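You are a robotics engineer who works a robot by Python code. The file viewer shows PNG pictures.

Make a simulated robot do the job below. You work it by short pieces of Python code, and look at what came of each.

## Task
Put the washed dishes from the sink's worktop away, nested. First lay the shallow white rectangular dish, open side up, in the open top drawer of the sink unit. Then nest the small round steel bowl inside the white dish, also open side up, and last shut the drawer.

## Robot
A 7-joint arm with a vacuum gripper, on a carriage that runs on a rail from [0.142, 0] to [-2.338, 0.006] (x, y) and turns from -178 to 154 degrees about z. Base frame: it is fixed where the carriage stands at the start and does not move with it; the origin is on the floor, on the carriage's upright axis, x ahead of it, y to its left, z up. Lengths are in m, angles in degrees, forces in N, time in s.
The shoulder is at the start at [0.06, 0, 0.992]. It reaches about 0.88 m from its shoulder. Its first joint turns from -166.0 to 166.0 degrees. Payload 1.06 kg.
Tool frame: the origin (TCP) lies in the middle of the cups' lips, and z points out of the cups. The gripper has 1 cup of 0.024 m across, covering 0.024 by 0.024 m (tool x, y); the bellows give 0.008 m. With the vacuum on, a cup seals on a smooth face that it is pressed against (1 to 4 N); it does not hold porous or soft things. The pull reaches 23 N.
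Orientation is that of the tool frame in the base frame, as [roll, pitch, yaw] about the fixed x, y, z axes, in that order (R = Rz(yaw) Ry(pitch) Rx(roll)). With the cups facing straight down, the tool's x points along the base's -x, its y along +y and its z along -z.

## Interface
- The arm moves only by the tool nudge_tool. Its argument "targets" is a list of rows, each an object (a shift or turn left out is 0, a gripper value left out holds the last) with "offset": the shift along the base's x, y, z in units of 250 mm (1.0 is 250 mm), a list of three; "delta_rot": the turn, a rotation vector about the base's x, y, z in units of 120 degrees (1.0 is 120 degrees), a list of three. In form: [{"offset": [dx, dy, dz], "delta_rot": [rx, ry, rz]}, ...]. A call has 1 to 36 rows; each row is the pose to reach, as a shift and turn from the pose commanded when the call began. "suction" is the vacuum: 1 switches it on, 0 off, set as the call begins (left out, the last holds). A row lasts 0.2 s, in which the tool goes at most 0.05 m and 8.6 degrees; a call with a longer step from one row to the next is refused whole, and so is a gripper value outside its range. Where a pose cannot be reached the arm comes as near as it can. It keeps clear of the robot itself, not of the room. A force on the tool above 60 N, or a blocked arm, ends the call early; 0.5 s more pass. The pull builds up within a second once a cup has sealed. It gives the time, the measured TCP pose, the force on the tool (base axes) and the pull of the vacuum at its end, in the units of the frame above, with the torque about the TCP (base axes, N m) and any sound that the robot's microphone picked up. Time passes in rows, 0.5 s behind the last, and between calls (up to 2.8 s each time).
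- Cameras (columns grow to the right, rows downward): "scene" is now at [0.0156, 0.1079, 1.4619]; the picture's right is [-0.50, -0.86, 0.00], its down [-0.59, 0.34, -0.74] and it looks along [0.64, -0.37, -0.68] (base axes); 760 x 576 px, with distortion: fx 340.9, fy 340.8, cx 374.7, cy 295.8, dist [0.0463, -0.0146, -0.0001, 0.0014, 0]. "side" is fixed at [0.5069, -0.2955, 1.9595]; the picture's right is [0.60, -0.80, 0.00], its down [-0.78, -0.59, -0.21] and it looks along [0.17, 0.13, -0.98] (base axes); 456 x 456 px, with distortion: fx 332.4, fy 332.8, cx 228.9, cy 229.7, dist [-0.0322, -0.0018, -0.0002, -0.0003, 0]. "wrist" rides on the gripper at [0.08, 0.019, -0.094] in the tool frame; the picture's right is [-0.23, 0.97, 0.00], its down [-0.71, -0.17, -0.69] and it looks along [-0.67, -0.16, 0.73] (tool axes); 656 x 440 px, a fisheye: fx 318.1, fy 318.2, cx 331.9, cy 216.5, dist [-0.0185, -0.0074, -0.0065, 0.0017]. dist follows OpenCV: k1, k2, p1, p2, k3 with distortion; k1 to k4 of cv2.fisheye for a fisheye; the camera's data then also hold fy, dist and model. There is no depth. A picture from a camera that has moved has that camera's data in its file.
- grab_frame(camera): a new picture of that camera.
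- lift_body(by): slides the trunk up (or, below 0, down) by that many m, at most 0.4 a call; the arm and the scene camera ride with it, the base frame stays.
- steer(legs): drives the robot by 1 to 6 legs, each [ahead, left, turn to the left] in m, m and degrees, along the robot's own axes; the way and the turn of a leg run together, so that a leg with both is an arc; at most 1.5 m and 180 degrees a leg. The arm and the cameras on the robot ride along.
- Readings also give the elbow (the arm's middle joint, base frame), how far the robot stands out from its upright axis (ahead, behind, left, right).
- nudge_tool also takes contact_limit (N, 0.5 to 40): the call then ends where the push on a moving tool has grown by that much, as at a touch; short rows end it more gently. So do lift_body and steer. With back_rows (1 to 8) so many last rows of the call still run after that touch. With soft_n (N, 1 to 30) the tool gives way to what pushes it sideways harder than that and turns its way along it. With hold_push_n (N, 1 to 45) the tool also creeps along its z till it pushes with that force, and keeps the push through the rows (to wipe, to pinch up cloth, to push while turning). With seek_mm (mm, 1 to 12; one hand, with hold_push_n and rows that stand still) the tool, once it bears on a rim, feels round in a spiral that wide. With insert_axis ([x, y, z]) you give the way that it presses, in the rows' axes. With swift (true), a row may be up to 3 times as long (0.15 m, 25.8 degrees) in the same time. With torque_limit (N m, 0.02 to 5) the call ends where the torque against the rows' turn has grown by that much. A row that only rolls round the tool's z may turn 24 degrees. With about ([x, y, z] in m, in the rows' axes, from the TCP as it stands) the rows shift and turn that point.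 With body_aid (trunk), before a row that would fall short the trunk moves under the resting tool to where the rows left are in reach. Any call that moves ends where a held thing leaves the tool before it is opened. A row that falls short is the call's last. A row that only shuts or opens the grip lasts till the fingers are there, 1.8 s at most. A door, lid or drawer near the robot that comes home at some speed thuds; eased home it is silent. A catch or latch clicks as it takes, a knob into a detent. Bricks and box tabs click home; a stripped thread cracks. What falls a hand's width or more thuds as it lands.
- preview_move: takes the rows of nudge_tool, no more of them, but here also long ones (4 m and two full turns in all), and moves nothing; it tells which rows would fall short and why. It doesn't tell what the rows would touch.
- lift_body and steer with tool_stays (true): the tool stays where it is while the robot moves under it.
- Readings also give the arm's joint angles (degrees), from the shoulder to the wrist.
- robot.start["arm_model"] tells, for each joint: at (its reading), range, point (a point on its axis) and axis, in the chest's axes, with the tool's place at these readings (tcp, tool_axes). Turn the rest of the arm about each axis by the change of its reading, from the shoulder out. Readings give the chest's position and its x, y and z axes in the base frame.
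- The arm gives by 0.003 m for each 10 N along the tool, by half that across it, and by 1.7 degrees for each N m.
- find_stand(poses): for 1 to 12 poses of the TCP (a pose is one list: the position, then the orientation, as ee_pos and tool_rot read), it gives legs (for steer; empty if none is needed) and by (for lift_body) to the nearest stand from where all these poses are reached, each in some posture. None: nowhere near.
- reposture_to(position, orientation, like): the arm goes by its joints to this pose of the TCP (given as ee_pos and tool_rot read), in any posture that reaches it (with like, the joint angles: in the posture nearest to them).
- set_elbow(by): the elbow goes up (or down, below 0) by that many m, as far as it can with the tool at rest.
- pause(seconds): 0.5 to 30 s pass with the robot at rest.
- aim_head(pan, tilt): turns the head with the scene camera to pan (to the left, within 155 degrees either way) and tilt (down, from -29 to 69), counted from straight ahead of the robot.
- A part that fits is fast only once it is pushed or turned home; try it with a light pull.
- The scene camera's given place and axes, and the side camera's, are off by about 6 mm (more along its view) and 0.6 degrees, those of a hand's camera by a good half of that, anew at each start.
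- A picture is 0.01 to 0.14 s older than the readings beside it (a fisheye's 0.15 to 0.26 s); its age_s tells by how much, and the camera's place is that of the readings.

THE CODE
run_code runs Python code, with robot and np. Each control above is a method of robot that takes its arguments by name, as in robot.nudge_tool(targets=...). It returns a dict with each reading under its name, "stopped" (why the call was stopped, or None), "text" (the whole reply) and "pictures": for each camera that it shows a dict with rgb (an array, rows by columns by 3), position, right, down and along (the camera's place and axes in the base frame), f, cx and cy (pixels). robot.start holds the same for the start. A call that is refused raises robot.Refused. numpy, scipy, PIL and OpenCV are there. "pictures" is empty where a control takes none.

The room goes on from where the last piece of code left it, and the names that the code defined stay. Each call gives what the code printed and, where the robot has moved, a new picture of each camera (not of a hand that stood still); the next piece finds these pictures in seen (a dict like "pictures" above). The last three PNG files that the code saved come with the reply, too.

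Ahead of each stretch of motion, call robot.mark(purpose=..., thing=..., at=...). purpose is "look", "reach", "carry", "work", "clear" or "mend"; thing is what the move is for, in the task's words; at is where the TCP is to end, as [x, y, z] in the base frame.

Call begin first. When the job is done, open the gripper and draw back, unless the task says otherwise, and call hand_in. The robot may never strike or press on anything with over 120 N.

Request:
begin()

```text
The code runs in /workdir/runs/start0.
t: 0.0
ee_pos: [0.399, -0.3195, 1.1234]
tool_rot: [-180.0, 0.0, -180.0]
force: [-0.2, -0.5, 0.5]
ft_torque: [-0.03, 0.01, 0.0]
pull: 0.0
joint angles: [21.0, 15.5, -28.3, 79.3, 7.3, 86.9, -48.8]
elbow: [0.1658, -0.0601, 1.2989]
trunk travel left (down, up): [-0.399, 0.191]
robot x, y, heading: [-0.0041, 0.0002, -0.1]
stands out: [0.453, 2.548, 0.219, 0.373]
chest position: [-0.0006, -0.0003, 0.9928]
chest axes: [[1.0, 0.0, 0.0], [0.0, 1.0, 0.0], [0.0, 0.0, 1.0]]
head pan, tilt: [-30.2, 42.7]
at 0 s; pictures: scene, wrist, side
```

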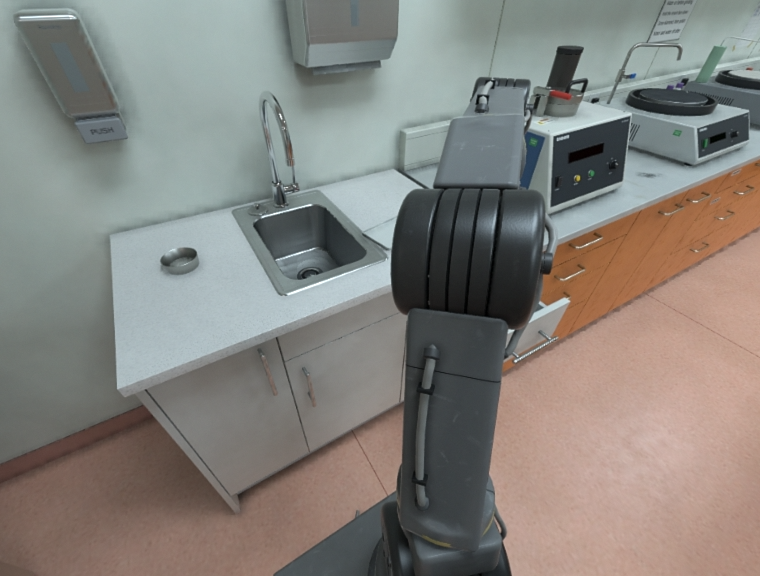

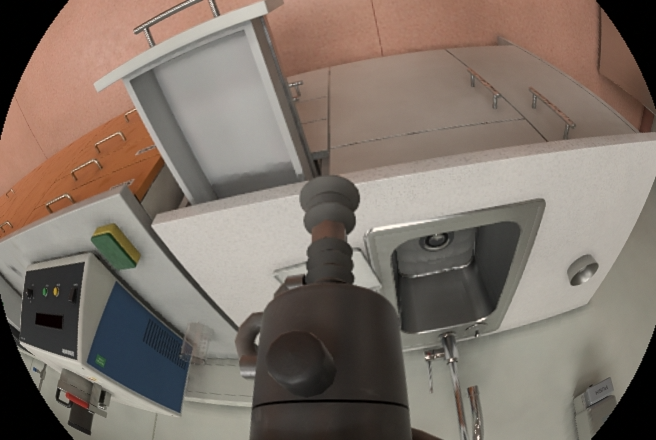

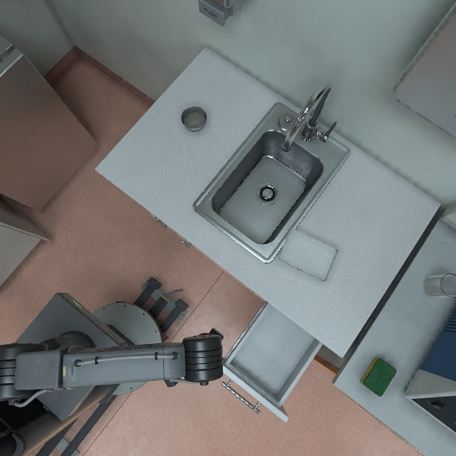

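```python
from PIL import Image
import cv2, json
s=robot.start
print(s.keys())
for k,v in s.items():
    if k not in('pictures',): print(k, v)
for c,p in s['pictures'].items():
    print(c,{k:v for k,v in p.items() if k!='rgb'}, p['rgb'].shape)
def sv(p,name,box=None,sc=2):
    im=Image.fromarray(p['rgb'] if isinstance(p,dict) else p)
    if box: im=im.crop(box)
    im=im.resize((int(im.width*sc),int(im.height*sc)),Image.BICUBIC)
    im.save(name)
P0=s['pictures']
sv(P0['side'],'side.png',None,2.5)
sv(P0['scene'],'scene.png',None,2)
sv(P0['wrist'],'wrist.png',None,2)
```

```text
dict_keys(['stopped', 'text', 't', 'ee_pos', 'tool_rot', 'force', 'ft_torque', 'pull', 'joint angles', 'elbow', 'trunk travel left (down, up)', 'robot x, y, heading', 'stands out', 'chest position', 'chest axes', 'head pan, tilt', 'pictures', 'arm_model'])
stopped None
text t: 0.0
ee_pos: [0.399, -0.3195, 1.1234]
tool_rot: [-180.0, 0.0, -180.0]
force: [-0.2, -0.5, 0.5]
ft_torque: [-0.03, 0.01, 0.0]
pull: 0.0
joint angles: [21.0, 15.5, -28.3, 79.3, 7.3, 86.9, -48.8]
elbow: [0.1658, -0.0601, 1.2989]
trunk travel left (down, up): [-0.399, 0.191]
robot x, y, heading: [-0.0041, 0.0002, -0.1]
stands out: [0.453, 2.548, 0.219, 0.373]
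chest position: [-0.0006, -0.0003, 0.9928]
chest axes: [[1.0, 0.0, 0.0], [0.0, 1.0, 0.0], [0.0, 0.0, 1.0]]
head pan, tilt: [-30.2, 42.7]
t 0.0
ee_pos [0.399, -0.3195, 1.1234]
tool_rot [-180.0, 0.0, -180.0]
force [-0.2, -0.5, 0.5]
ft_torque [-0.03, 0.01, 0.0]
pull 0.0
joint angles [21.0, 15.5, -28.3, 79.3, 7.3, 86.9, -48.8]
elbow [0.1658, -0.0601, 1.2989]
trunk travel left (down, up) [-0.399, 0.191]
robot x, y, heading [-0.0041, 0.0002, -0.1]
stands out [0.453, 2.548, 0.219, 0.373]
chest position [-0.0006, -0.0003, 0.9928]
chest axes [[1.0, 0.0, 0.0], [0.0, 1.0, 0.0], [0.0, 0.0, 1.0]]
head pan, tilt [-30.2, 42.7]
arm_model {'at': [21.0, 15.52, -28.32, 79.35, 7.3, 86.9, -48.85], 'range': [[-164.0, 164.0], [-84.0, 118.0], [-147.0, 147.0], [2.0, 147.0], [-164.0, 164.0], [-115.0, 115.0], [-172.0, 172.0]], 'point': [[0.06, 0.0, -0.1637], [0.06, 0.0, 0.0], [0.0848, -0.0095, 0.0958], [0.1657, -0.0594, 0.3106], [0.2437, -0.1414, 0.3413], [0.3991, -0.3191, 0.3287], [0.3991, -0.3192, 0.2587]], 'axis': [[0.0, 0.0, -1.0], [0.3584, 0.9336, 0.0], [0.2497, -0.0959, 0.9636], [0.7423, 0.658, -0.1269], [0.6573, -0.7518, -0.0533], [0.7528, 0.6582, 0.0], [0.0004, -0.0006, -1.0]], 'slides': [False, False, False, False, False, False, False], 'tcp': [0.3992, -0.3192, 0.1307], 'tool_axes': [[-1.0, -0.0002, -0.0004], [-0.0002, 1.0, -0.0006], [0.0004, -0.0006, -1.0]]}
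scene {'position': array([0.0156, 0.1079, 1.4619]), 'right': array([-0.5027, -0.8645,  0.    ]), 'down': array([-0.586 ,  0.3407, -0.7352]), 'along': array([ 0.6356, -0.3696, -0.6778]), 'f': 340.9, 'cx': 374.7, 'cy': 295.8, 'fy': 340.8, 'dist': array([ 0.0463, -0.0146, -0.0001,  0.0014,  0.    ]), 'model': 'radial', 'age_s': 0.038} (576, 760, 3)
wrist {'position': array([ 0.3201, -0.3001,  1.2167]), 'right': array([ 2.354e-01,  9.719e-01, -5.000e-04]), 'down': array([ 0.7075, -0.171 ,  0.6856]), 'along': array([ 0.6662, -0.1618, -0.7279]), 'f': 318.1, 'cx': 331.9, 'cy': 216.5, 'fy': 318.2, 'dist': array([-0.0185, -0.0074, -0.0065,  0.0017]), 'model': 'fisheye', 'age_s': 0.238} (440, 656, 3)
side {'position': array([ 0.5069, -0.2955,  1.9595]), 'right': array([ 0.6022, -0.7983,  0.    ]), 'down': array([-0.7804, -0.5886, -0.2109]), 'along': array([ 0.1684,  0.127 , -0.9775]), 'f': 332.4, 'cx': 228.9, 'cy': 229.7, 'fy': 332.8, 'dist': array([-0.0322, -0.0018, -0.0002, -0.0003,  0.    ]), 'model': 'radial', 'age_s': 0.043} (456, 456, 3)
at 0 s; pictures: side.png, scene.png, wrist.png
```

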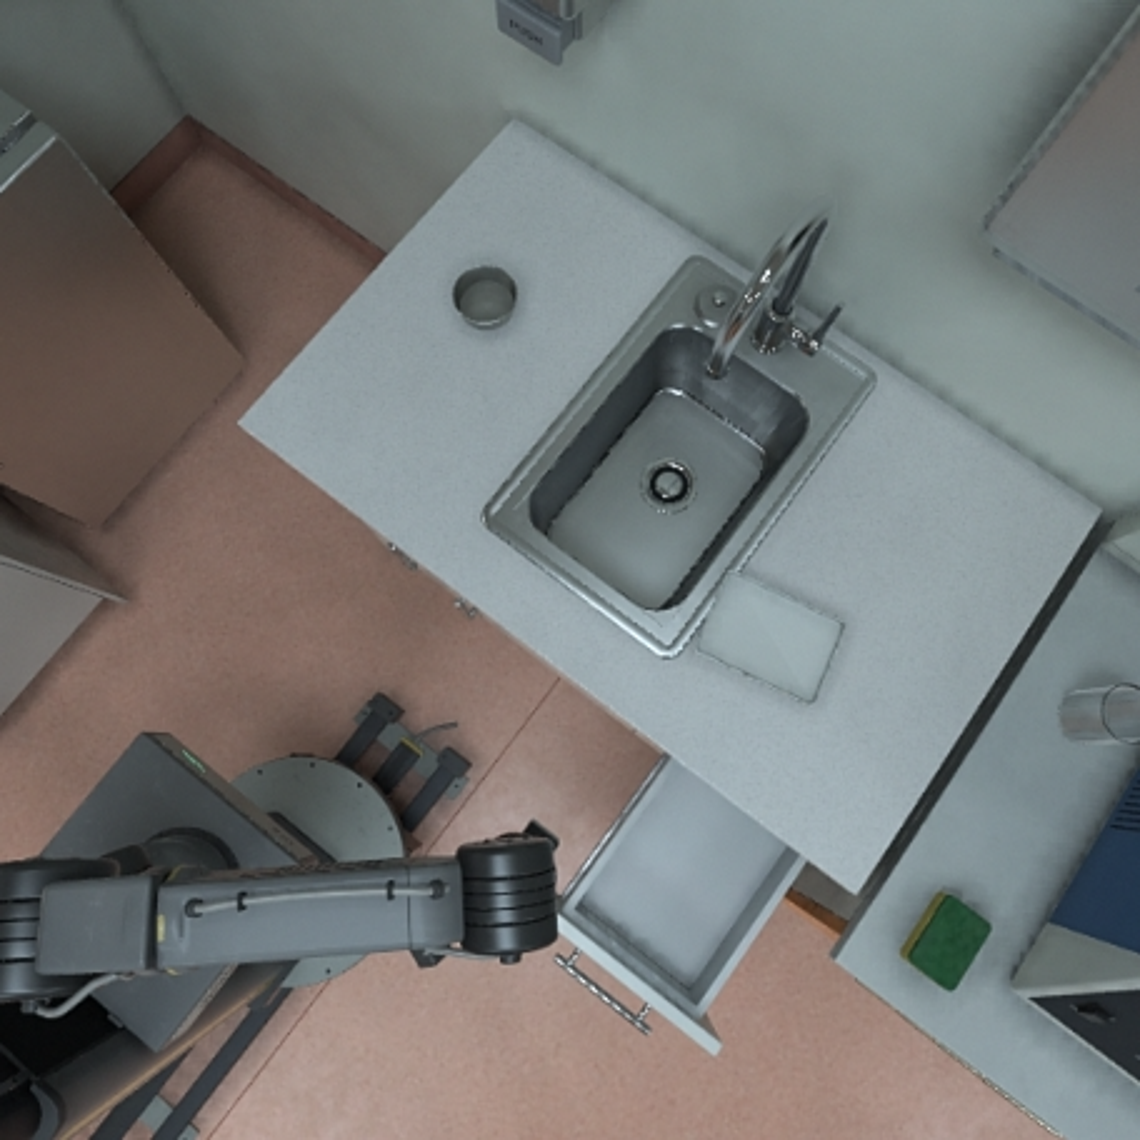

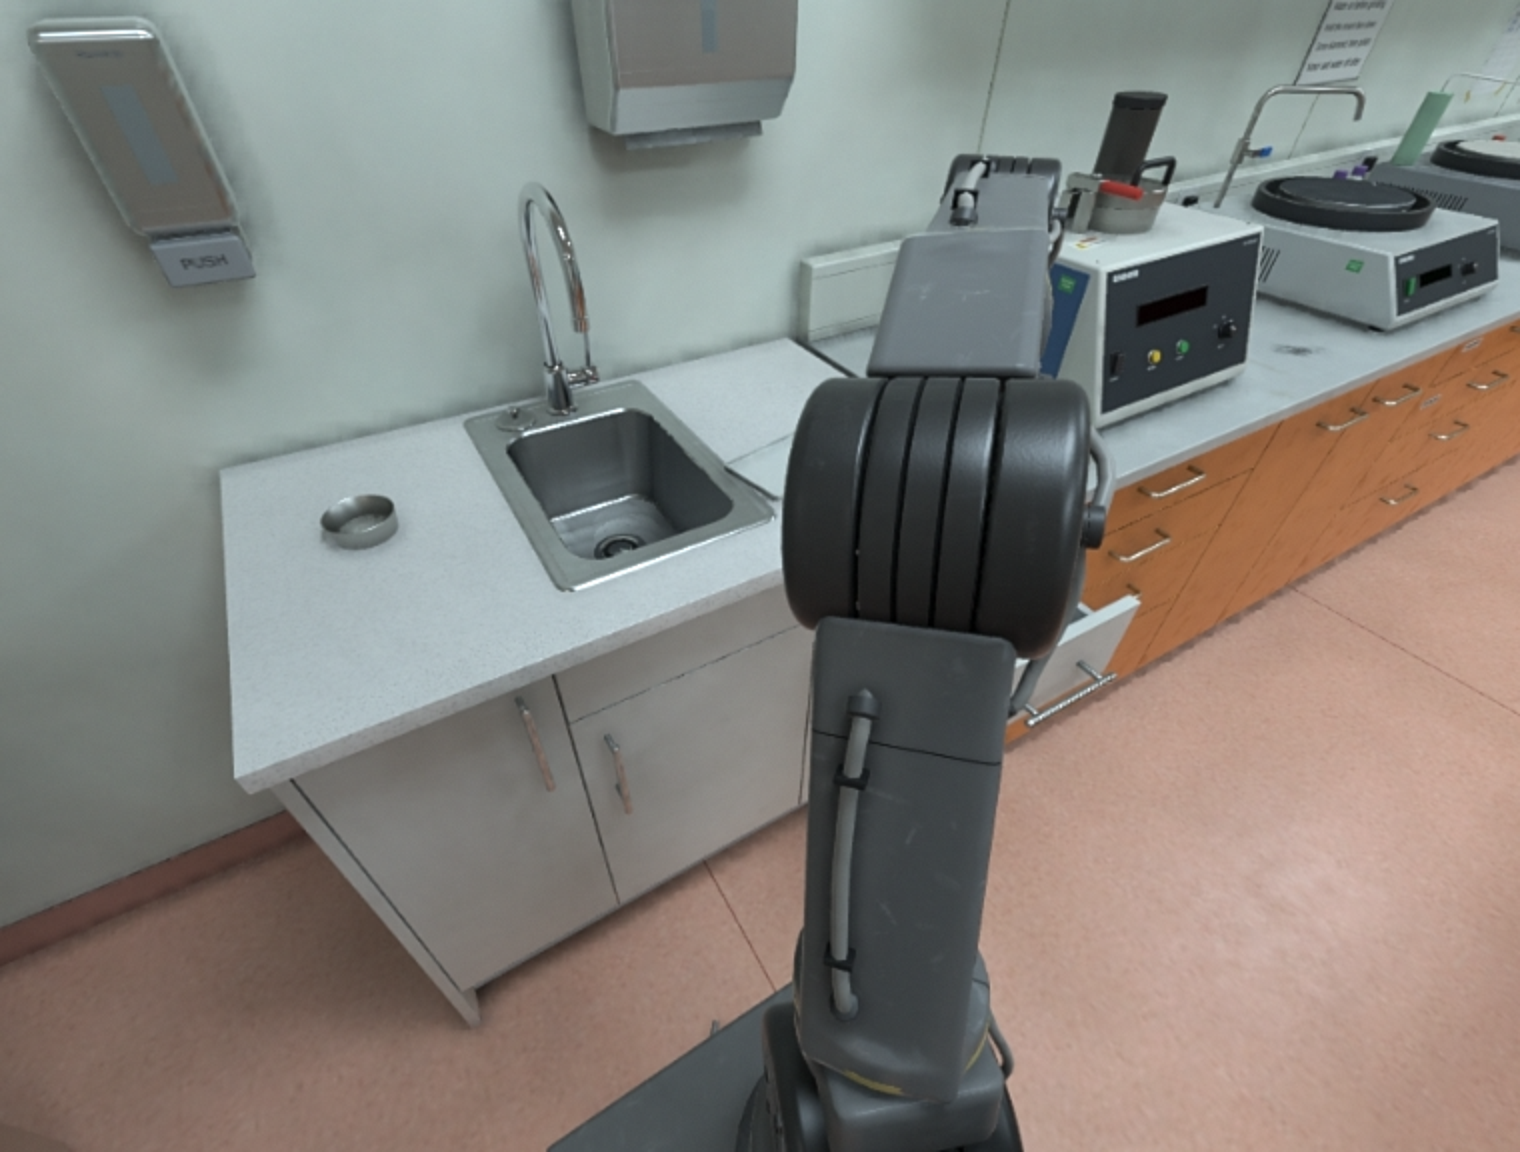

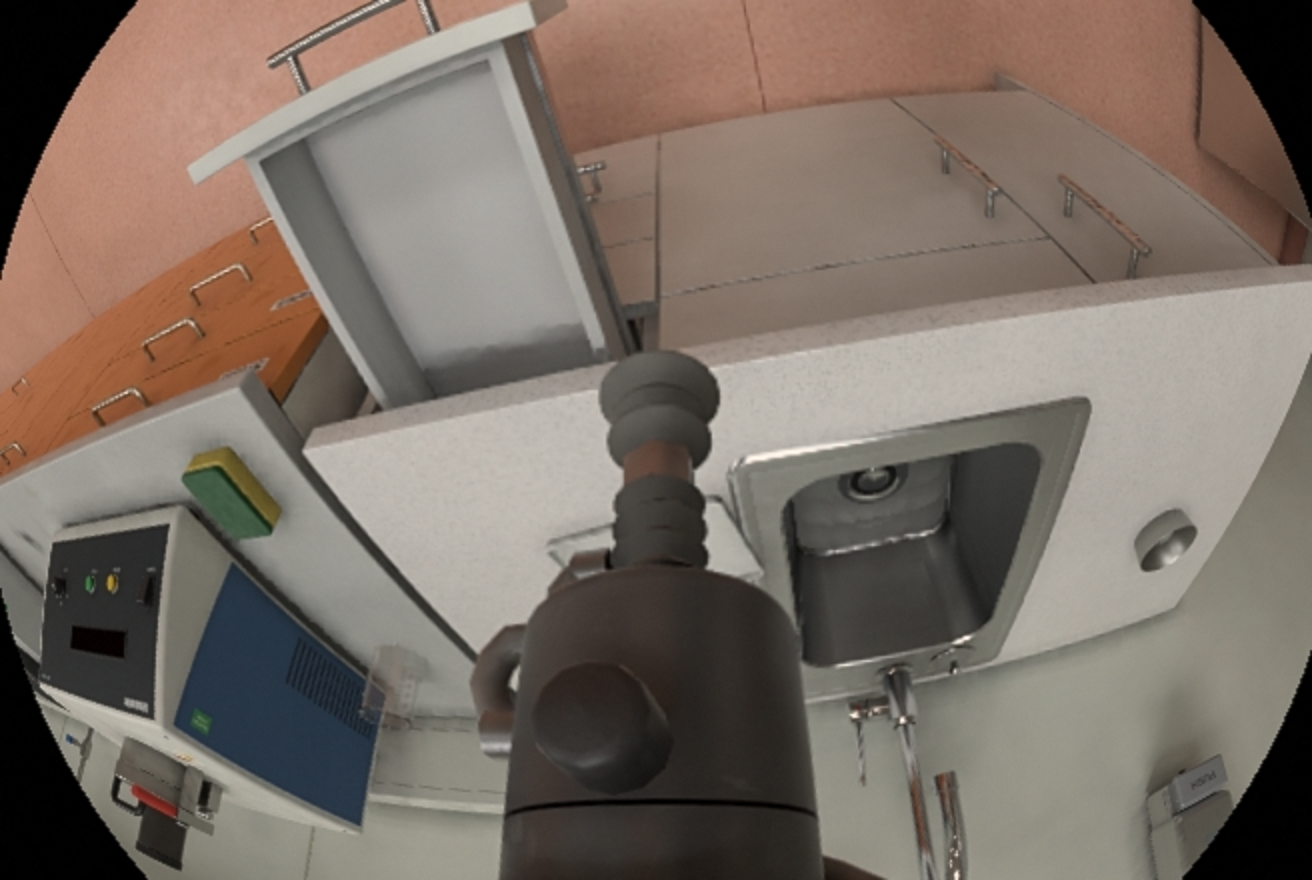

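```python
def KD(p):
    K=np.array([[p['f'],0,p['cx']],[0,p['fy'],p['cy']],[0,0,1.]])
    return K,np.array(p['dist'],float)
def Rc(p): return np.array([p['right'],p['down'],p['along']]).T
def ray(p,u,v):
    K,D=KD(p); pt=np.array([[[u,v]]],float)
    if p['model']=='fisheye':
        x=(u-K[0,2])/K[0,0]; y=(v-K[1,2])/K[1,1]; td=np.hypot(x,y); th=td
        for _ in range(30):
            th=td/(1+D[0]*th**2+D[1]*th**4+D[2]*th**6+D[3]*th**8)
        d=np.array([np.sin(th)*x/td,np.sin(th)*y/td,np.cos(th)])
    else:
        q=cv2.undistortPoints(pt,K,D)[0,0]; d=np.array([q[0],q[1],1.])
    d=Rc(p)@d
    return np.array(p['position']),d/np.linalg.norm(d)
def proj(p,X):
    X=np.atleast_2d(np.array(X,float)); K,D=KD(p)
    c=(X-np.array(p['position']))@Rc(p)
    if p['model']=='fisheye':
        r=np.hypot(c[:,0],c[:,1]); th=np.arctan2(r,c[:,2]); td=th*(1+D[0]*th**2+D[1]*th**4+D[2]*th**6+D[3]*th**8)
        return np.c_[K[0,0]*td*c[:,0]/r+K[0,2],K[1,1]*td*c[:,1]/r+K[1,2]]
    return cv2.projectPoints(c.reshape(-1,1,3),np.zeros(3),np.zeros(3),K,D)[0].reshape(-1,2)
def onz(p,u,v,z):
    o,d=ray(p,u,v); return o+d*(z-o[2])/d[2]
def tri(obs):
    A=np.zeros((3,3));b=np.zeros(3);rs=[ray(*o) for o in obs]
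    for o,d in rs:
        M=np.eye(3)-np.outer(d,d);A+=M;b+=M@o
    X=np.linalg.solve(A,b)
    return X.round(4),[round(float(np.linalg.norm(np.cross(X-o,d))),4) for o,d in rs]
np.set_printoptions(suppress=True,precision=4,linewidth=150)
S,C,W=P0['side'],P0['scene'],P0['wrist']
f=lambda p,u,v,sc:(p,(u+.5)/sc-.5,(v+.5)/sc-.5)
pts={
'top FL':[f(S,238,424,2.5),f(C,236,779,2)],
'top BL':[f(S,514,119,2.5),f(C,221,470,2),f(W,1177,607,2)],
'top BR':[f(S,1103,511,2.5),f(C,787,338,2)],
'top FR':[f(S,857,895,2.5),f(W,304,449,2)],
'drain':[f(S,668,483,2.5),f(C,619,548,2),f(W,873,479,2)],
'bowl':[f(S,485,293,2.5),f(C,358,513,2),f(W,1170,548,2)],
'sinkFL':[f(S,482,519,2.5),f(C,564,590,2),f(W,1089,399,2)],
'sinkFR':[f(S,668,658,2.5),f(C,777,516,2),f(W,732,461,2)],
'drawer front R':[f(S,717,1054,2.5),f(C,1140,601,2),f(W,188,168,2)],
'handle R':[f(S,649,1031,2.5),f(C,1114,677,2),f(W,269,63,2)],
'handle L':[f(S,557,959,2.5),f(C,1029,722,2)],
}
for k,o in pts.items(): print(k,*tri(o))
sv(S,'a.png',(200,200,380,440),5)
sv(S,'b.png',(160,85,230,155),12)
sv(C,'c.png',(140,225,220,295),12)
```

```text
top FL [0.5839 0.349  0.8762] [0.0004, 0.0004]
top BL [1.2177 0.3506 0.8679] [0.0038, 0.0055, 0.0054]
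top BR [ 1.2081 -0.6803  0.8748] [0.004, 0.004]
top FR [ 0.5811 -0.6835  0.8718] [0.0013, 0.0013]
drain [ 0.9386 -0.1683  0.6979] [0.0071, 0.0077, 0.0109]
bowl [0.9448 0.1843 0.8974] [0.0054, 0.0057, 0.0069]
sinkFL [ 0.6855 -0.0116  0.8711] [0.0047, 0.0051, 0.0061]
sinkFR [ 0.6798 -0.326   0.875 ] [0.0054, 0.0044, 0.0077]
drawer front R [ 0.3236 -0.6555  0.8462] [0.0006, 0.0009, 0.0012]
handle R [ 0.2823 -0.5914  0.7784] [0.0013, 0.0019, 0.0031]
handle L [ 0.2822 -0.4384  0.7825] [0.0011, 0.0011]
at 0 s; pictures: a.png, b.png, c.png
```

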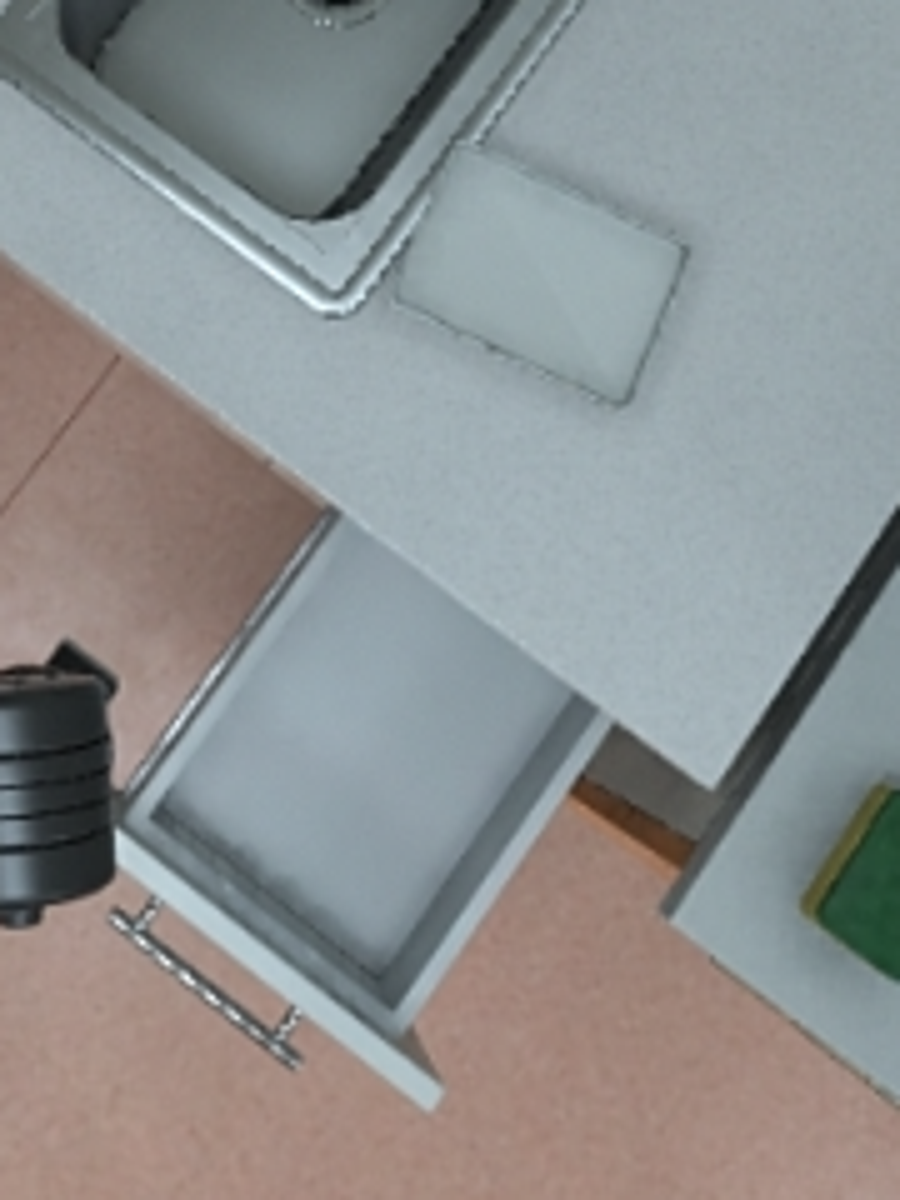

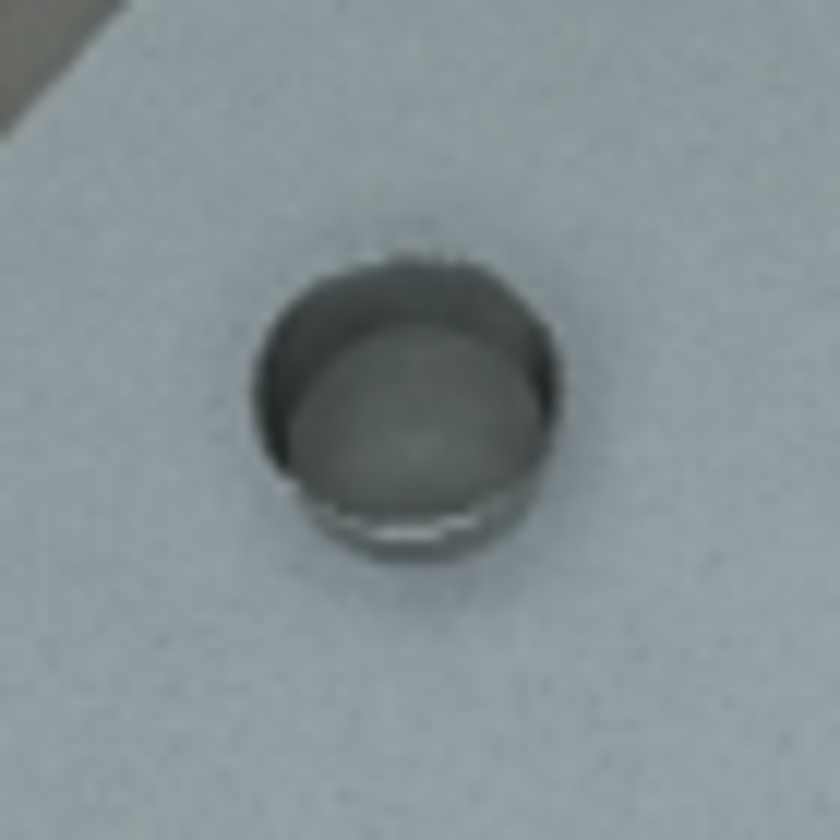

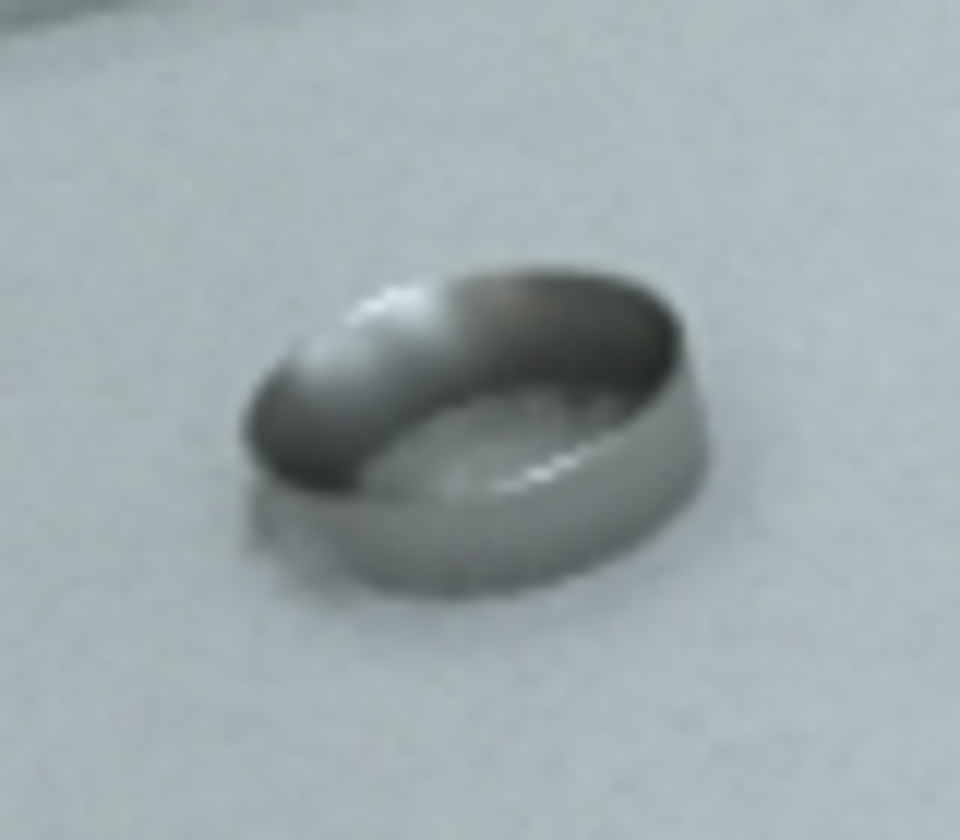

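```python
g=lambda p,u,v,box,sc:(p,box[0]+(u+.5)/sc-.5,box[1]+(v+.5)/sc-.5)
b=(200,200)
for z in (0.875,0.895):
    cs=np.array([onz(*g(S,u,v,b,5),z) for u,v in [(459,139),(692,246),(625,409),(392,298)]])
    print(z,cs,cs.mean(0),[np.linalg.norm(cs[i]-cs[i-1]) for i in range(4)], np.degrees(np.arctan2(*(cs[0]-cs[3])[1::-1])),np.degrees(np.arctan2(*(cs[0]-cs[1])[1::-1])))
print('drawer inner top FL',tri([g(S,152,818,b,5),f(W,489,60,2)]))
print('drawer inner top FR',tri([g(S,394,1010,b,5),f(W,259,160,2)]))
print('drawer floor FR',tri([g(S,383,976,b,5),f(W,306,139,2)]))
for nm,(u,v),z in [('innerFL',(152,818),.825),('innerFR',(394,1010),.825),('innerBL',(345,520),.825),('innerBR',(598,708),.825),('flFR',(383,976),.75),('flBR',(575,695),.75),('flFL',(168,812),.75)]:
    print(nm,onz(*g(S,u,v,b,5),z))
print('dish',tri([g(S,625,409,b,5),f(W,546,542,2)]),tri([g(S,392,298,b,5),f(W,718,496,2),f(C,779,500,2)]),tri([g(S,459,139,b,5),f(W,764,573,2),f(C,724,465,2)]))
sv(W,'a.png',(80,0,400,320),4)
sv(C,'b.png',(340,190,420,280),10)
sv(S,'c.png',(265,215,350,295),12)
```

```text
0.875 [[ 0.826  -0.3169  0.875 ]
 [ 0.8596 -0.4818  0.875 ]
 [ 0.7438 -0.5054  0.875 ]
 [ 0.7118 -0.3426  0.875 ]] [ 0.7853 -0.4117  0.875 ] [np.float64(0.11707519597557936), np.float64(0.1682961475775147), np.float64(0.11814969890702987), np.float64(0.1658567748077518)] 12.710267543873657 101.523308165904
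0.895 [[ 0.8201 -0.3165  0.895 ]
 [ 0.8531 -0.4783  0.895 ]
 [ 0.7395 -0.5015  0.895 ]
 [ 0.708  -0.3418  0.895 ]] [ 0.7802 -0.4095  0.895 ] [np.float64(0.11491613288704869), np.float64(0.16519248418281637), np.float64(0.11597082018122006), np.float64(0.16279809754066563)] 12.710267543873641 101.52330816590397
drawer inner top FL (array([ 0.3523, -0.4168,  0.8248]), [0.0006, 0.0006])
drawer inner top FR (array([ 0.3503, -0.6112,  0.8177]), [0.0011, 0.0011])
drawer floor FR (array([ 0.3567, -0.6096,  0.7521]), [0.0014, 0.0014])
innerFL [ 0.3528 -0.4163  0.825 ]
innerFR [ 0.3523 -0.6087  0.825 ]
innerBL [ 0.5809 -0.4058  0.825 ]
innerBR [ 0.5825 -0.6091  0.825 ]
flFR [ 0.3552 -0.6109  0.75  ]
flBR [ 0.5851 -0.6119  0.75  ]
flFL [ 0.3524 -0.4307  0.75  ]
dish (array([ 0.743 , -0.5095,  0.8722]), [0.0039, 0.0039]) (array([ 0.7104, -0.3461,  0.8793]), [0.0037, 0.0043, 0.0022]) (array([ 0.8248, -0.32  ,  0.8843]), [0.0036, 0.0062, 0.0045])
at 0 s; pictures: a.png, b.png, c.png
```

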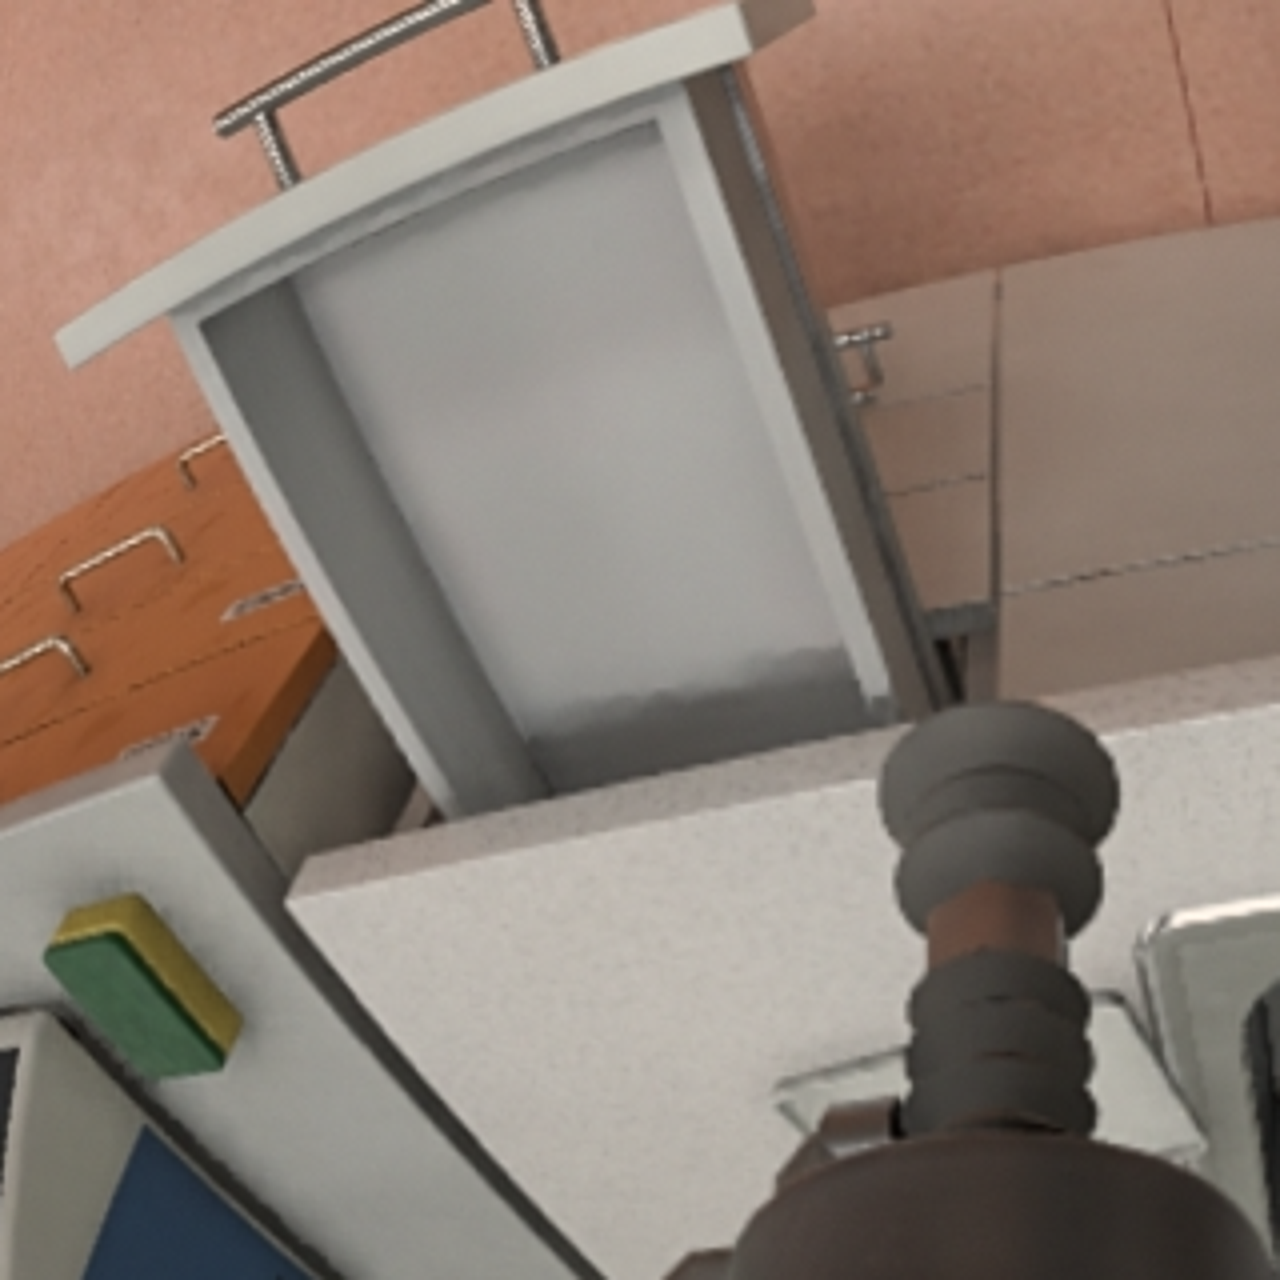

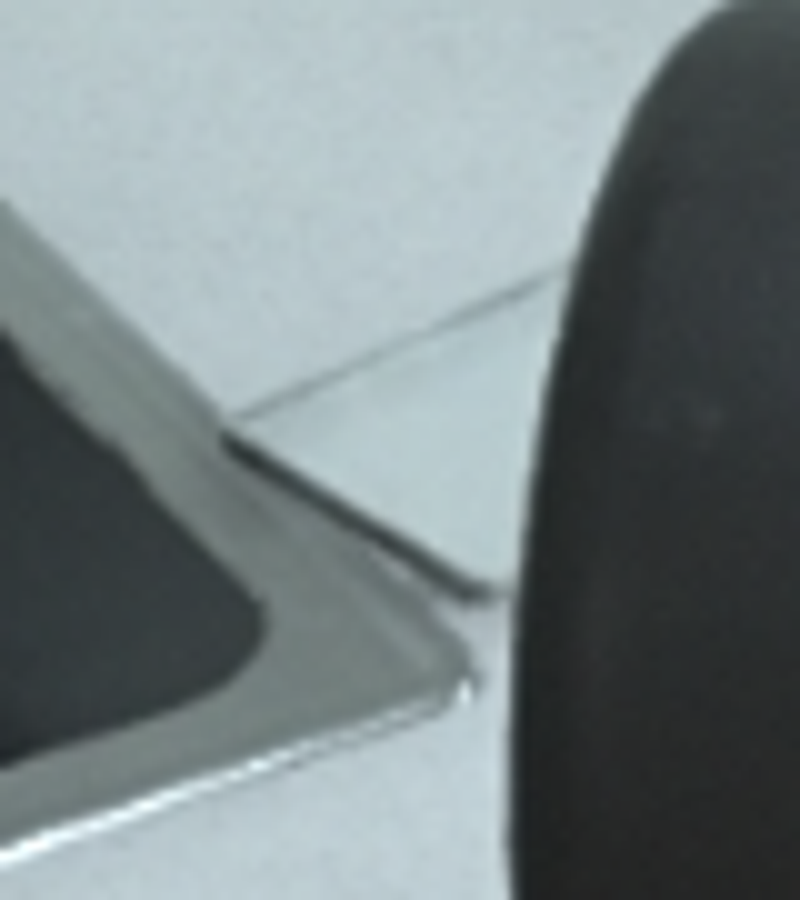

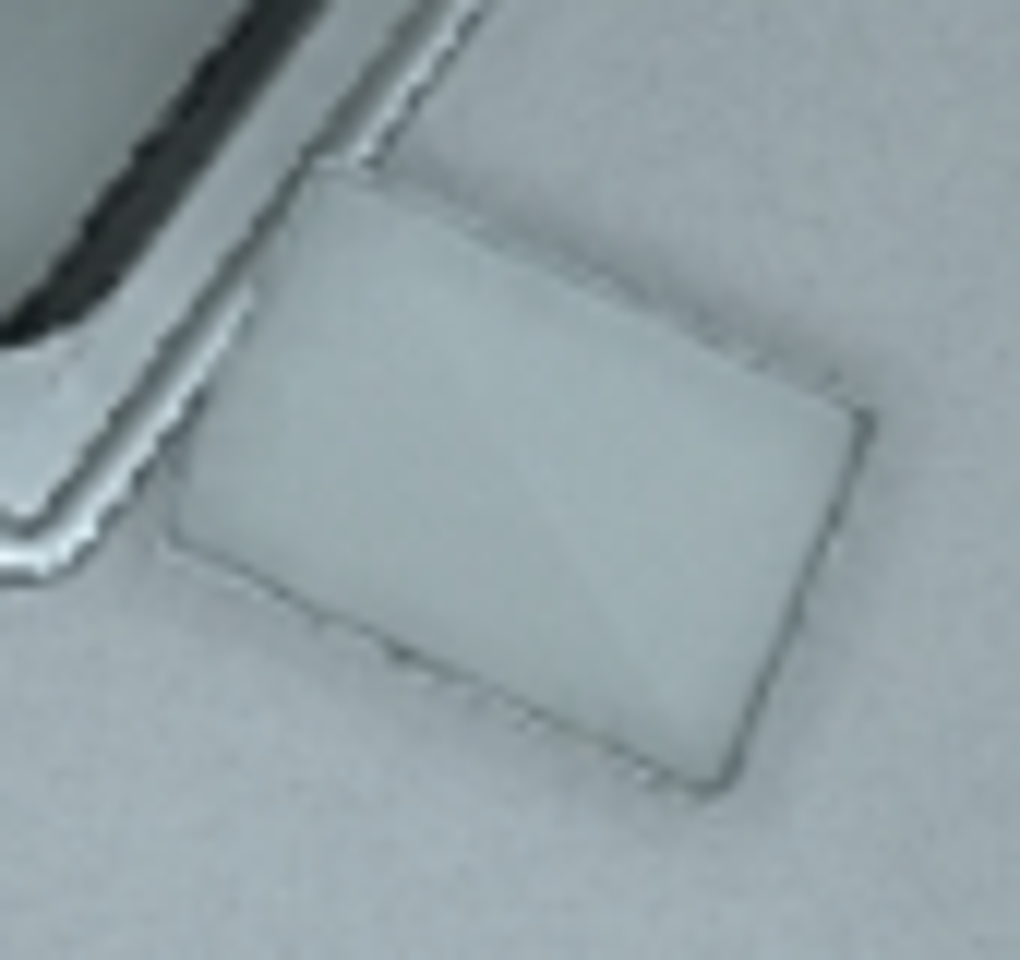

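```python
dn=[180,0,180]
for nm,ps in [('dish',[[0.782,-0.411,0.877]+dn]),('bowl',[[0.945,0.184,0.877]+dn]),('bowl near',[[0.92,0.178,0.877]+dn]),('drawer',[[0.47,-0.513,0.755]+dn]),('dish+drawer',[[0.782,-0.411,0.877]+dn,[0.47,-0.513,0.755]+dn]),('dish near',[[0.76,-0.40,0.877]+dn])]:
    try:
        r=robot.find_stand(poses=ps); print(nm,r['text'])
    except Exception as e: print(nm,e)
r=robot.preview_move(targets=[{'offset':[(0.782-0.399)/.25,(-0.411+0.3195)/.25,(0.877-1.1234)/.25]}]);print(r)
help(robot)
```

```text
dish legs: None
by: None
bowl legs: None
by: None
bowl near legs: None
by: None
drawer legs: [[0.1396, -0.0004, 0.0], [0.0, 0.0, -15.0]]
by: 0.0
dish+drawer legs: None
by: None
dish near legs: None
by: None
{'stopped': None, 'text': 'would fall short: row 1 (row 1: the arm is stretched; short by 0.22 m and 0.0 degrees; no clear posture reaches the last pose from here; with body_aid the robot looks for a place from which the rows are in reach)', 'would fall short': 'row 1 (row 1: the arm is stretched; short by 0.22 m and 0.0 degrees; no clear posture reaches the last pose from here; with body_aid the robot looks for a place from which the rows are in reach)', 'pictures': {}}
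Help on Robot in module __main__ object:

class Robot(builtins.object)
 |  Methods defined here:
 |
 |  __getattr__(self, name)
 |
 |  __init__(self)
 |      Initialize self.  See help(type(self)) for accurate signature.
 |
 |  ----------------------------------------------------------------------
 |  Data descriptors defined here:
 |
 |  __dict__
 |      dictionary for instance variables
 |
 |  __weakref__
 |      list of weak references to the object
 |
 |  ----------------------------------------------------------------------
 |  Data and other attributes defined here:
 |
 |  Refused = <class '__main__.Refused'>
at 0 s; pictures: scene, wrist, side
```

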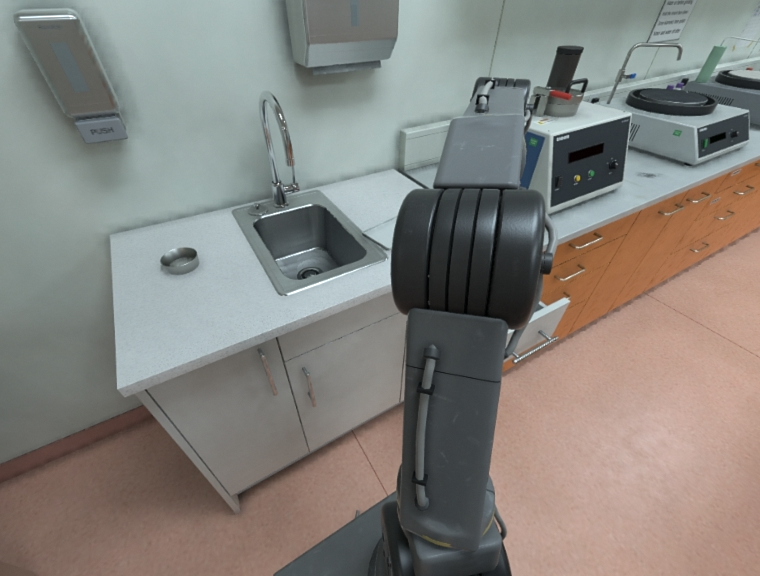

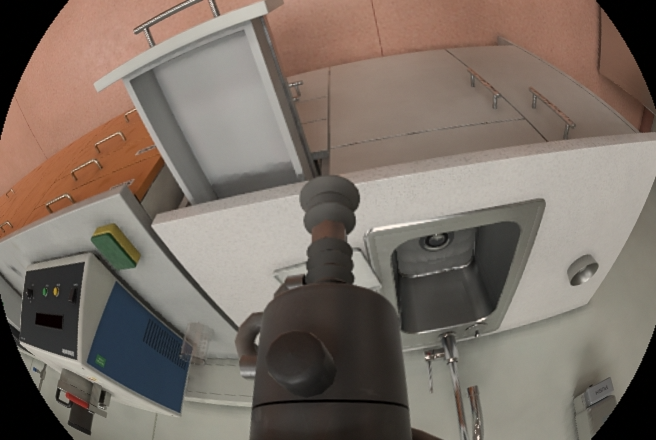

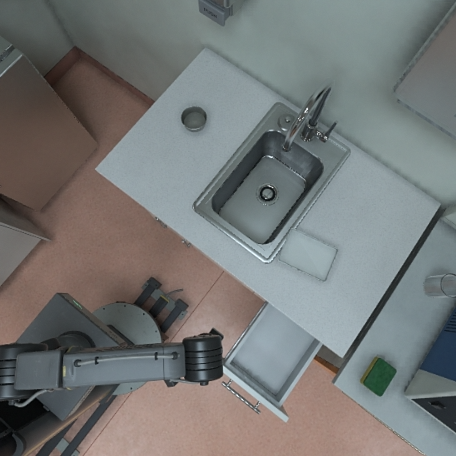

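```python
from scipy.spatial.transform import Rotation as Rot
am=robot.start['arm_model']
q0=np.array(am['at']);PT=np.array(am['point']);AX=np.array(am['axis']);AX/=np.linalg.norm(AX,axis=1)[:,None]
def fk(q):
    R=np.eye(3);t=np.zeros(3);ps=[]
    for i in range(7):
        ps.append(R@PT[i]+t)
        Ri=Rot.from_rotvec(AX[i]*np.radians(q[i]-q0[i])).as_matrix()
        ti=PT[i]-Ri@PT[i]
        t=R@ti+t;R=R@Ri
    return R@np.array(am['tcp'])+t,R@np.array(am['tool_axes']).T,np.array(ps)
for q4 in (0,2,5,10,15,20,30,40,50,60):
    p,R,ps=fk([0,0,0,q4,0,0,0]);print(q4,np.linalg.norm(ps[5]-ps[1]),ps[3],ps[5],p)
e0=np.array(robot.start['ee_pos'])
u=np.array([0.722,-0.411,0]);u/=np.linalg.norm(u)
for d in (0.58,0.6,0.62,0.64,0.65,0.66,0.67,0.68,0.7):
    for z in (0.877,0.80):
        T=np.array([0.06,0,z])+u*d
        print(d,z,robot.preview_move(targets=[{'offset':list((T-e0)/.25)}])['text'][:250])
```

```text
0 0.6790467881099966 [ 0.0969 -0.      0.3314] [0.0599 0.     0.679 ] [0.0598 0.     0.877 ]
2 0.6802343093882769 [ 0.0969 -0.      0.3314] [0.072  0.     0.6801] [0.0789 0.     0.878 ]
5 0.6816272066870721 [ 0.0969 -0.      0.3314] [0.0903 0.     0.681 ] [0.1075 0.     0.8782]
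10 0.6829108465171435 [ 0.0969 -0.      0.3314] [0.1208 0.     0.6802] [0.1551 0.     0.8752]
15 0.6828952599632995 [ 0.0969 -0.      0.3314] [0.1511 0.     0.6768] [0.2023 0.     0.8681]
20 0.6815804767457019 [ 0.0969 -0.      0.3314] [0.181  0.     0.6707] [0.2487 0.     0.8568]
30 0.6750658210253775 [ 0.0969 -0.      0.3314] [0.2387 0.     0.651 ] [0.3376 0.     0.8225]
40 0.6634165465941301 [ 0.0969 -0.      0.3314] [0.292  0.     0.6215] [0.4192 0.     0.7733]
50 0.6467214753139319 [ 0.0969 -0.      0.3314] [0.3395 0.     0.5832] [0.4911 0.     0.7106]
60 0.6251079227915312 [ 0.0969 -0.      0.3314] [0.3795 0.     0.5373] [0.5509 0.     0.6364]
0.58 0.877 every row is in reach
0.58 0.8 every row is in reach
0.6 0.877 every row is in reach
0.6 0.8 every row is in reach
0.62 0.877 every row is in reach
0.62 0.8 every row is in reach
0.64 0.877 every row is in reach
0.64 0.8 every row is in reach
0.65 0.877 every row is in reach
0.65 0.8 every row is in reach
0.66 0.877 every row is in reach
0.66 0.8 every row is in reach
0.67 0.877 every row is in reach
0.67 0.8 every row is in reach
0.68 0.877 every row is in reach
0.68 0.8 every row is in reach
0.7 0.877 would fall short: row 1 (row 1: the arm is stretched; short by 0.037 m and 0.0 degrees; no clear posture reaches the last pose from here; it does with the tool turned by [0.0, -30.0, 0.0] degrees about the base axes; with body_aid the robot looks for
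0.7 0.8 would fall short: row 1 (row 1: the arm is stretched; short by 0.028 m and 0.0 degrees; no clear posture reaches the last pose from here; it does with the tool turned by [0.0, -30.0, 0.0] degrees about the base axes; with body_aid the robot looks for
at 0 s; pictures: scene, wrist, side
```

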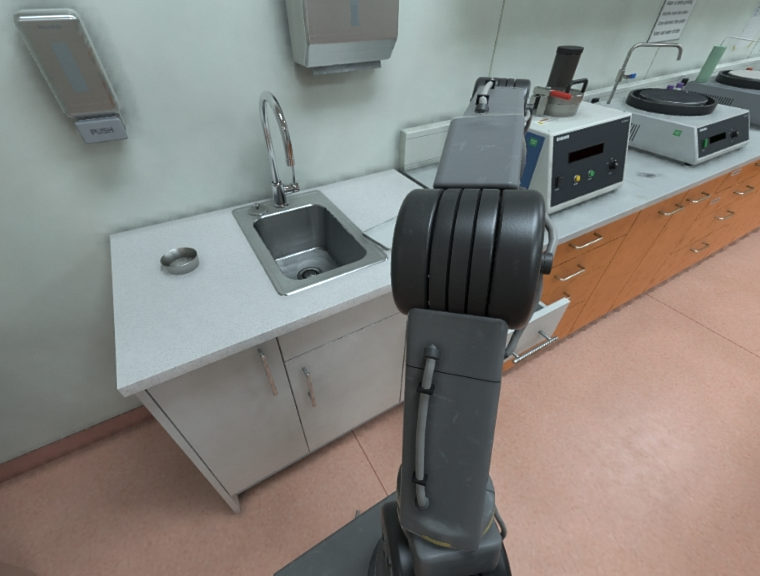

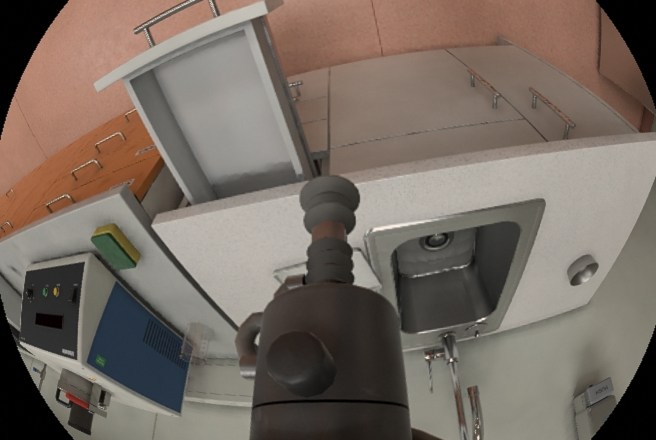

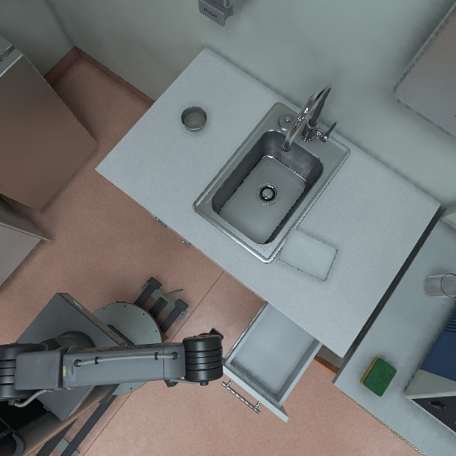

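```python
print('spout',tri([f(S,715,376,2.5),f(C,583,331,2),f(W,945,772,2)]))
def show(r):
    print(r['text'])
robot.mark(purpose='reach',thing='shallow white rectangular dish',at=[0.774,-0.405,0.878])
r=robot.steer(legs=[[0.142,0,0]]);show(r)
```

```text
spout (array([ 0.9472, -0.171 ,  1.0773]), [0.0034, 0.0066, 0.0053])
t: 1.5
ee_pos: [0.5391, -0.319, 1.1226]
tool_rot: [-180.0, 0.0, -180.0]
force: [0.1, 1.0, 0.0]
ft_torque: [0.01, 0.02, -0.04]
pull: 0.0
joint angles: [21.0, 15.5, -28.3, 79.3, 7.3, 86.9, -48.8]
elbow: [0.3057, -0.0605, 1.3013]
trunk travel left (down, up): [-0.399, 0.191]
robot x, y, heading: [0.1383, -0.0028, -0.1]
stands out: [0.453, 2.687, 0.219, 0.373]
chest position: [0.1393, -0.0007, 0.9931]
chest axes: [[1.0, 0.0, -0.0002], [0.0, 1.0, 0.0], [0.0002, 0.0, 1.0]]
head pan, tilt: [-30.2, 42.7]
at 1 s; pictures: scene, wrist, side
```

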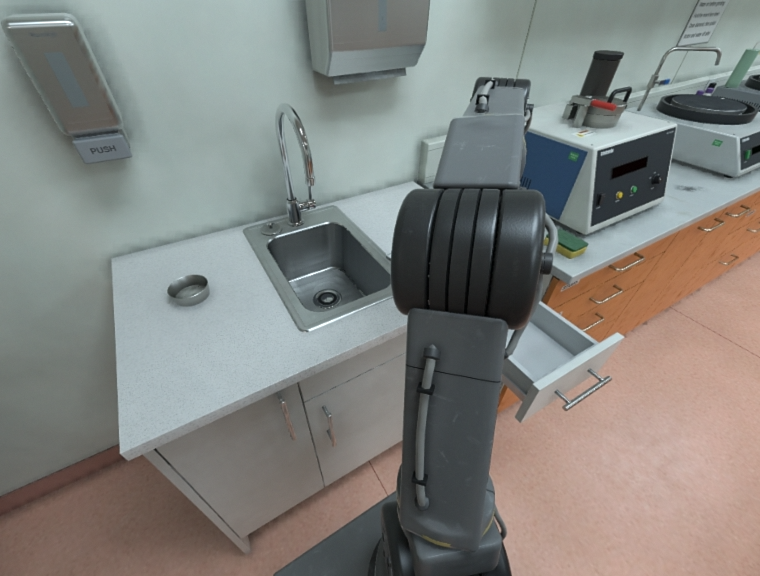

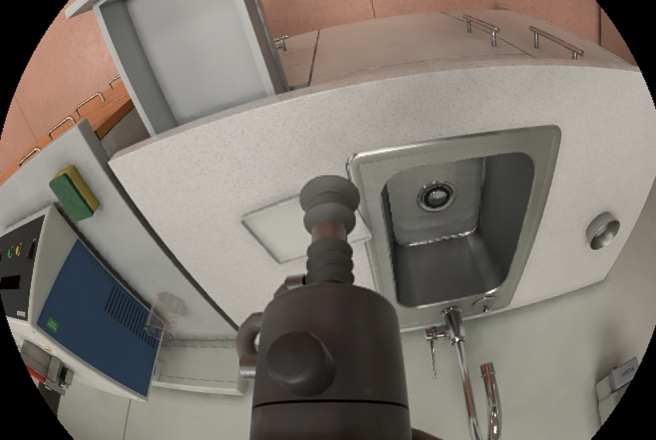

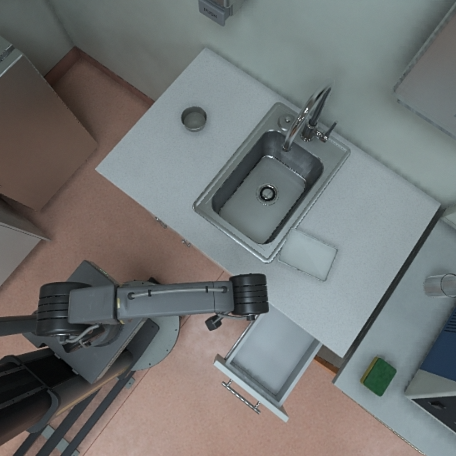

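```python
P1=dict(seen); S1,C1,W1=P1['side'],P1['scene'],P1['wrist']
sv(W1,'a.png',(220,140,400,290),7)
sv(C1,'b.png',(490,290,640,430),8)
sv(S1,'c.png',(200,300,340,430),8)
from scipy.interpolate import CubicSpline, PchipInterpolator
from scipy.spatial.transform import Slerp
RD=Rot.from_euler('xyz',[180,0,180],degrees=True)
def ori(yaw=0,lean=0,az=0):
    # tool z leans by 'lean' toward azimuth az
    a=np.radians(az); ax=np.array([np.sin(a),-np.cos(a),0])
    return Rot.from_rotvec(ax*np.radians(lean))*Rot.from_euler('z',yaw,degrees=True)*RD
cur={'p':np.array(r['ee_pos']),'R':Rot.from_euler('xyz',r['tool_rot'],degrees=True)}
def rows_of(poses,frm=None):
    frm=frm or cur
    return [{'offset':[float(x) for x in (np.array(p)-frm['p'])/.25],'delta_rot':[float(x) for x in (R*frm['R'].inv()).as_rotvec(degrees=True)/120]} for p,R in poses]
print(ori(0,8,-35).apply([0,0,1]))
for ln in (4,6,8,10):
    R=ori(12,ln,-35)
    print(ln,robot.preview_move(targets=rows_of([([0.76,-0.396,0.925],R),([0.774,-0.406,0.876],R)]))['text'])
```

```text
[ 0.114  -0.0798 -0.9903]
4 would fall short: row 2 (row 2: the arm is stretched; short by 0.044 m and 0.0 degrees; no clear posture reaches the last pose from here; it does with the tool turned by [-29.0, -6.0, -1.0] degrees about the base axes; with body_aid the robot looks for a place from which the rows are in reach)
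6 would fall short: row 2 (row 2: the arm is stretched; short by 0.009 m and 0.0 degrees; the last pose is in reach with the trunk moved by 0.05 m; with body_aid the robot looks for a place from which the rows are in reach)
8 every row is in reach
10 every row is in reach
at 1 s; pictures: scene, wrist, side, a.png, b.png, c.png
```

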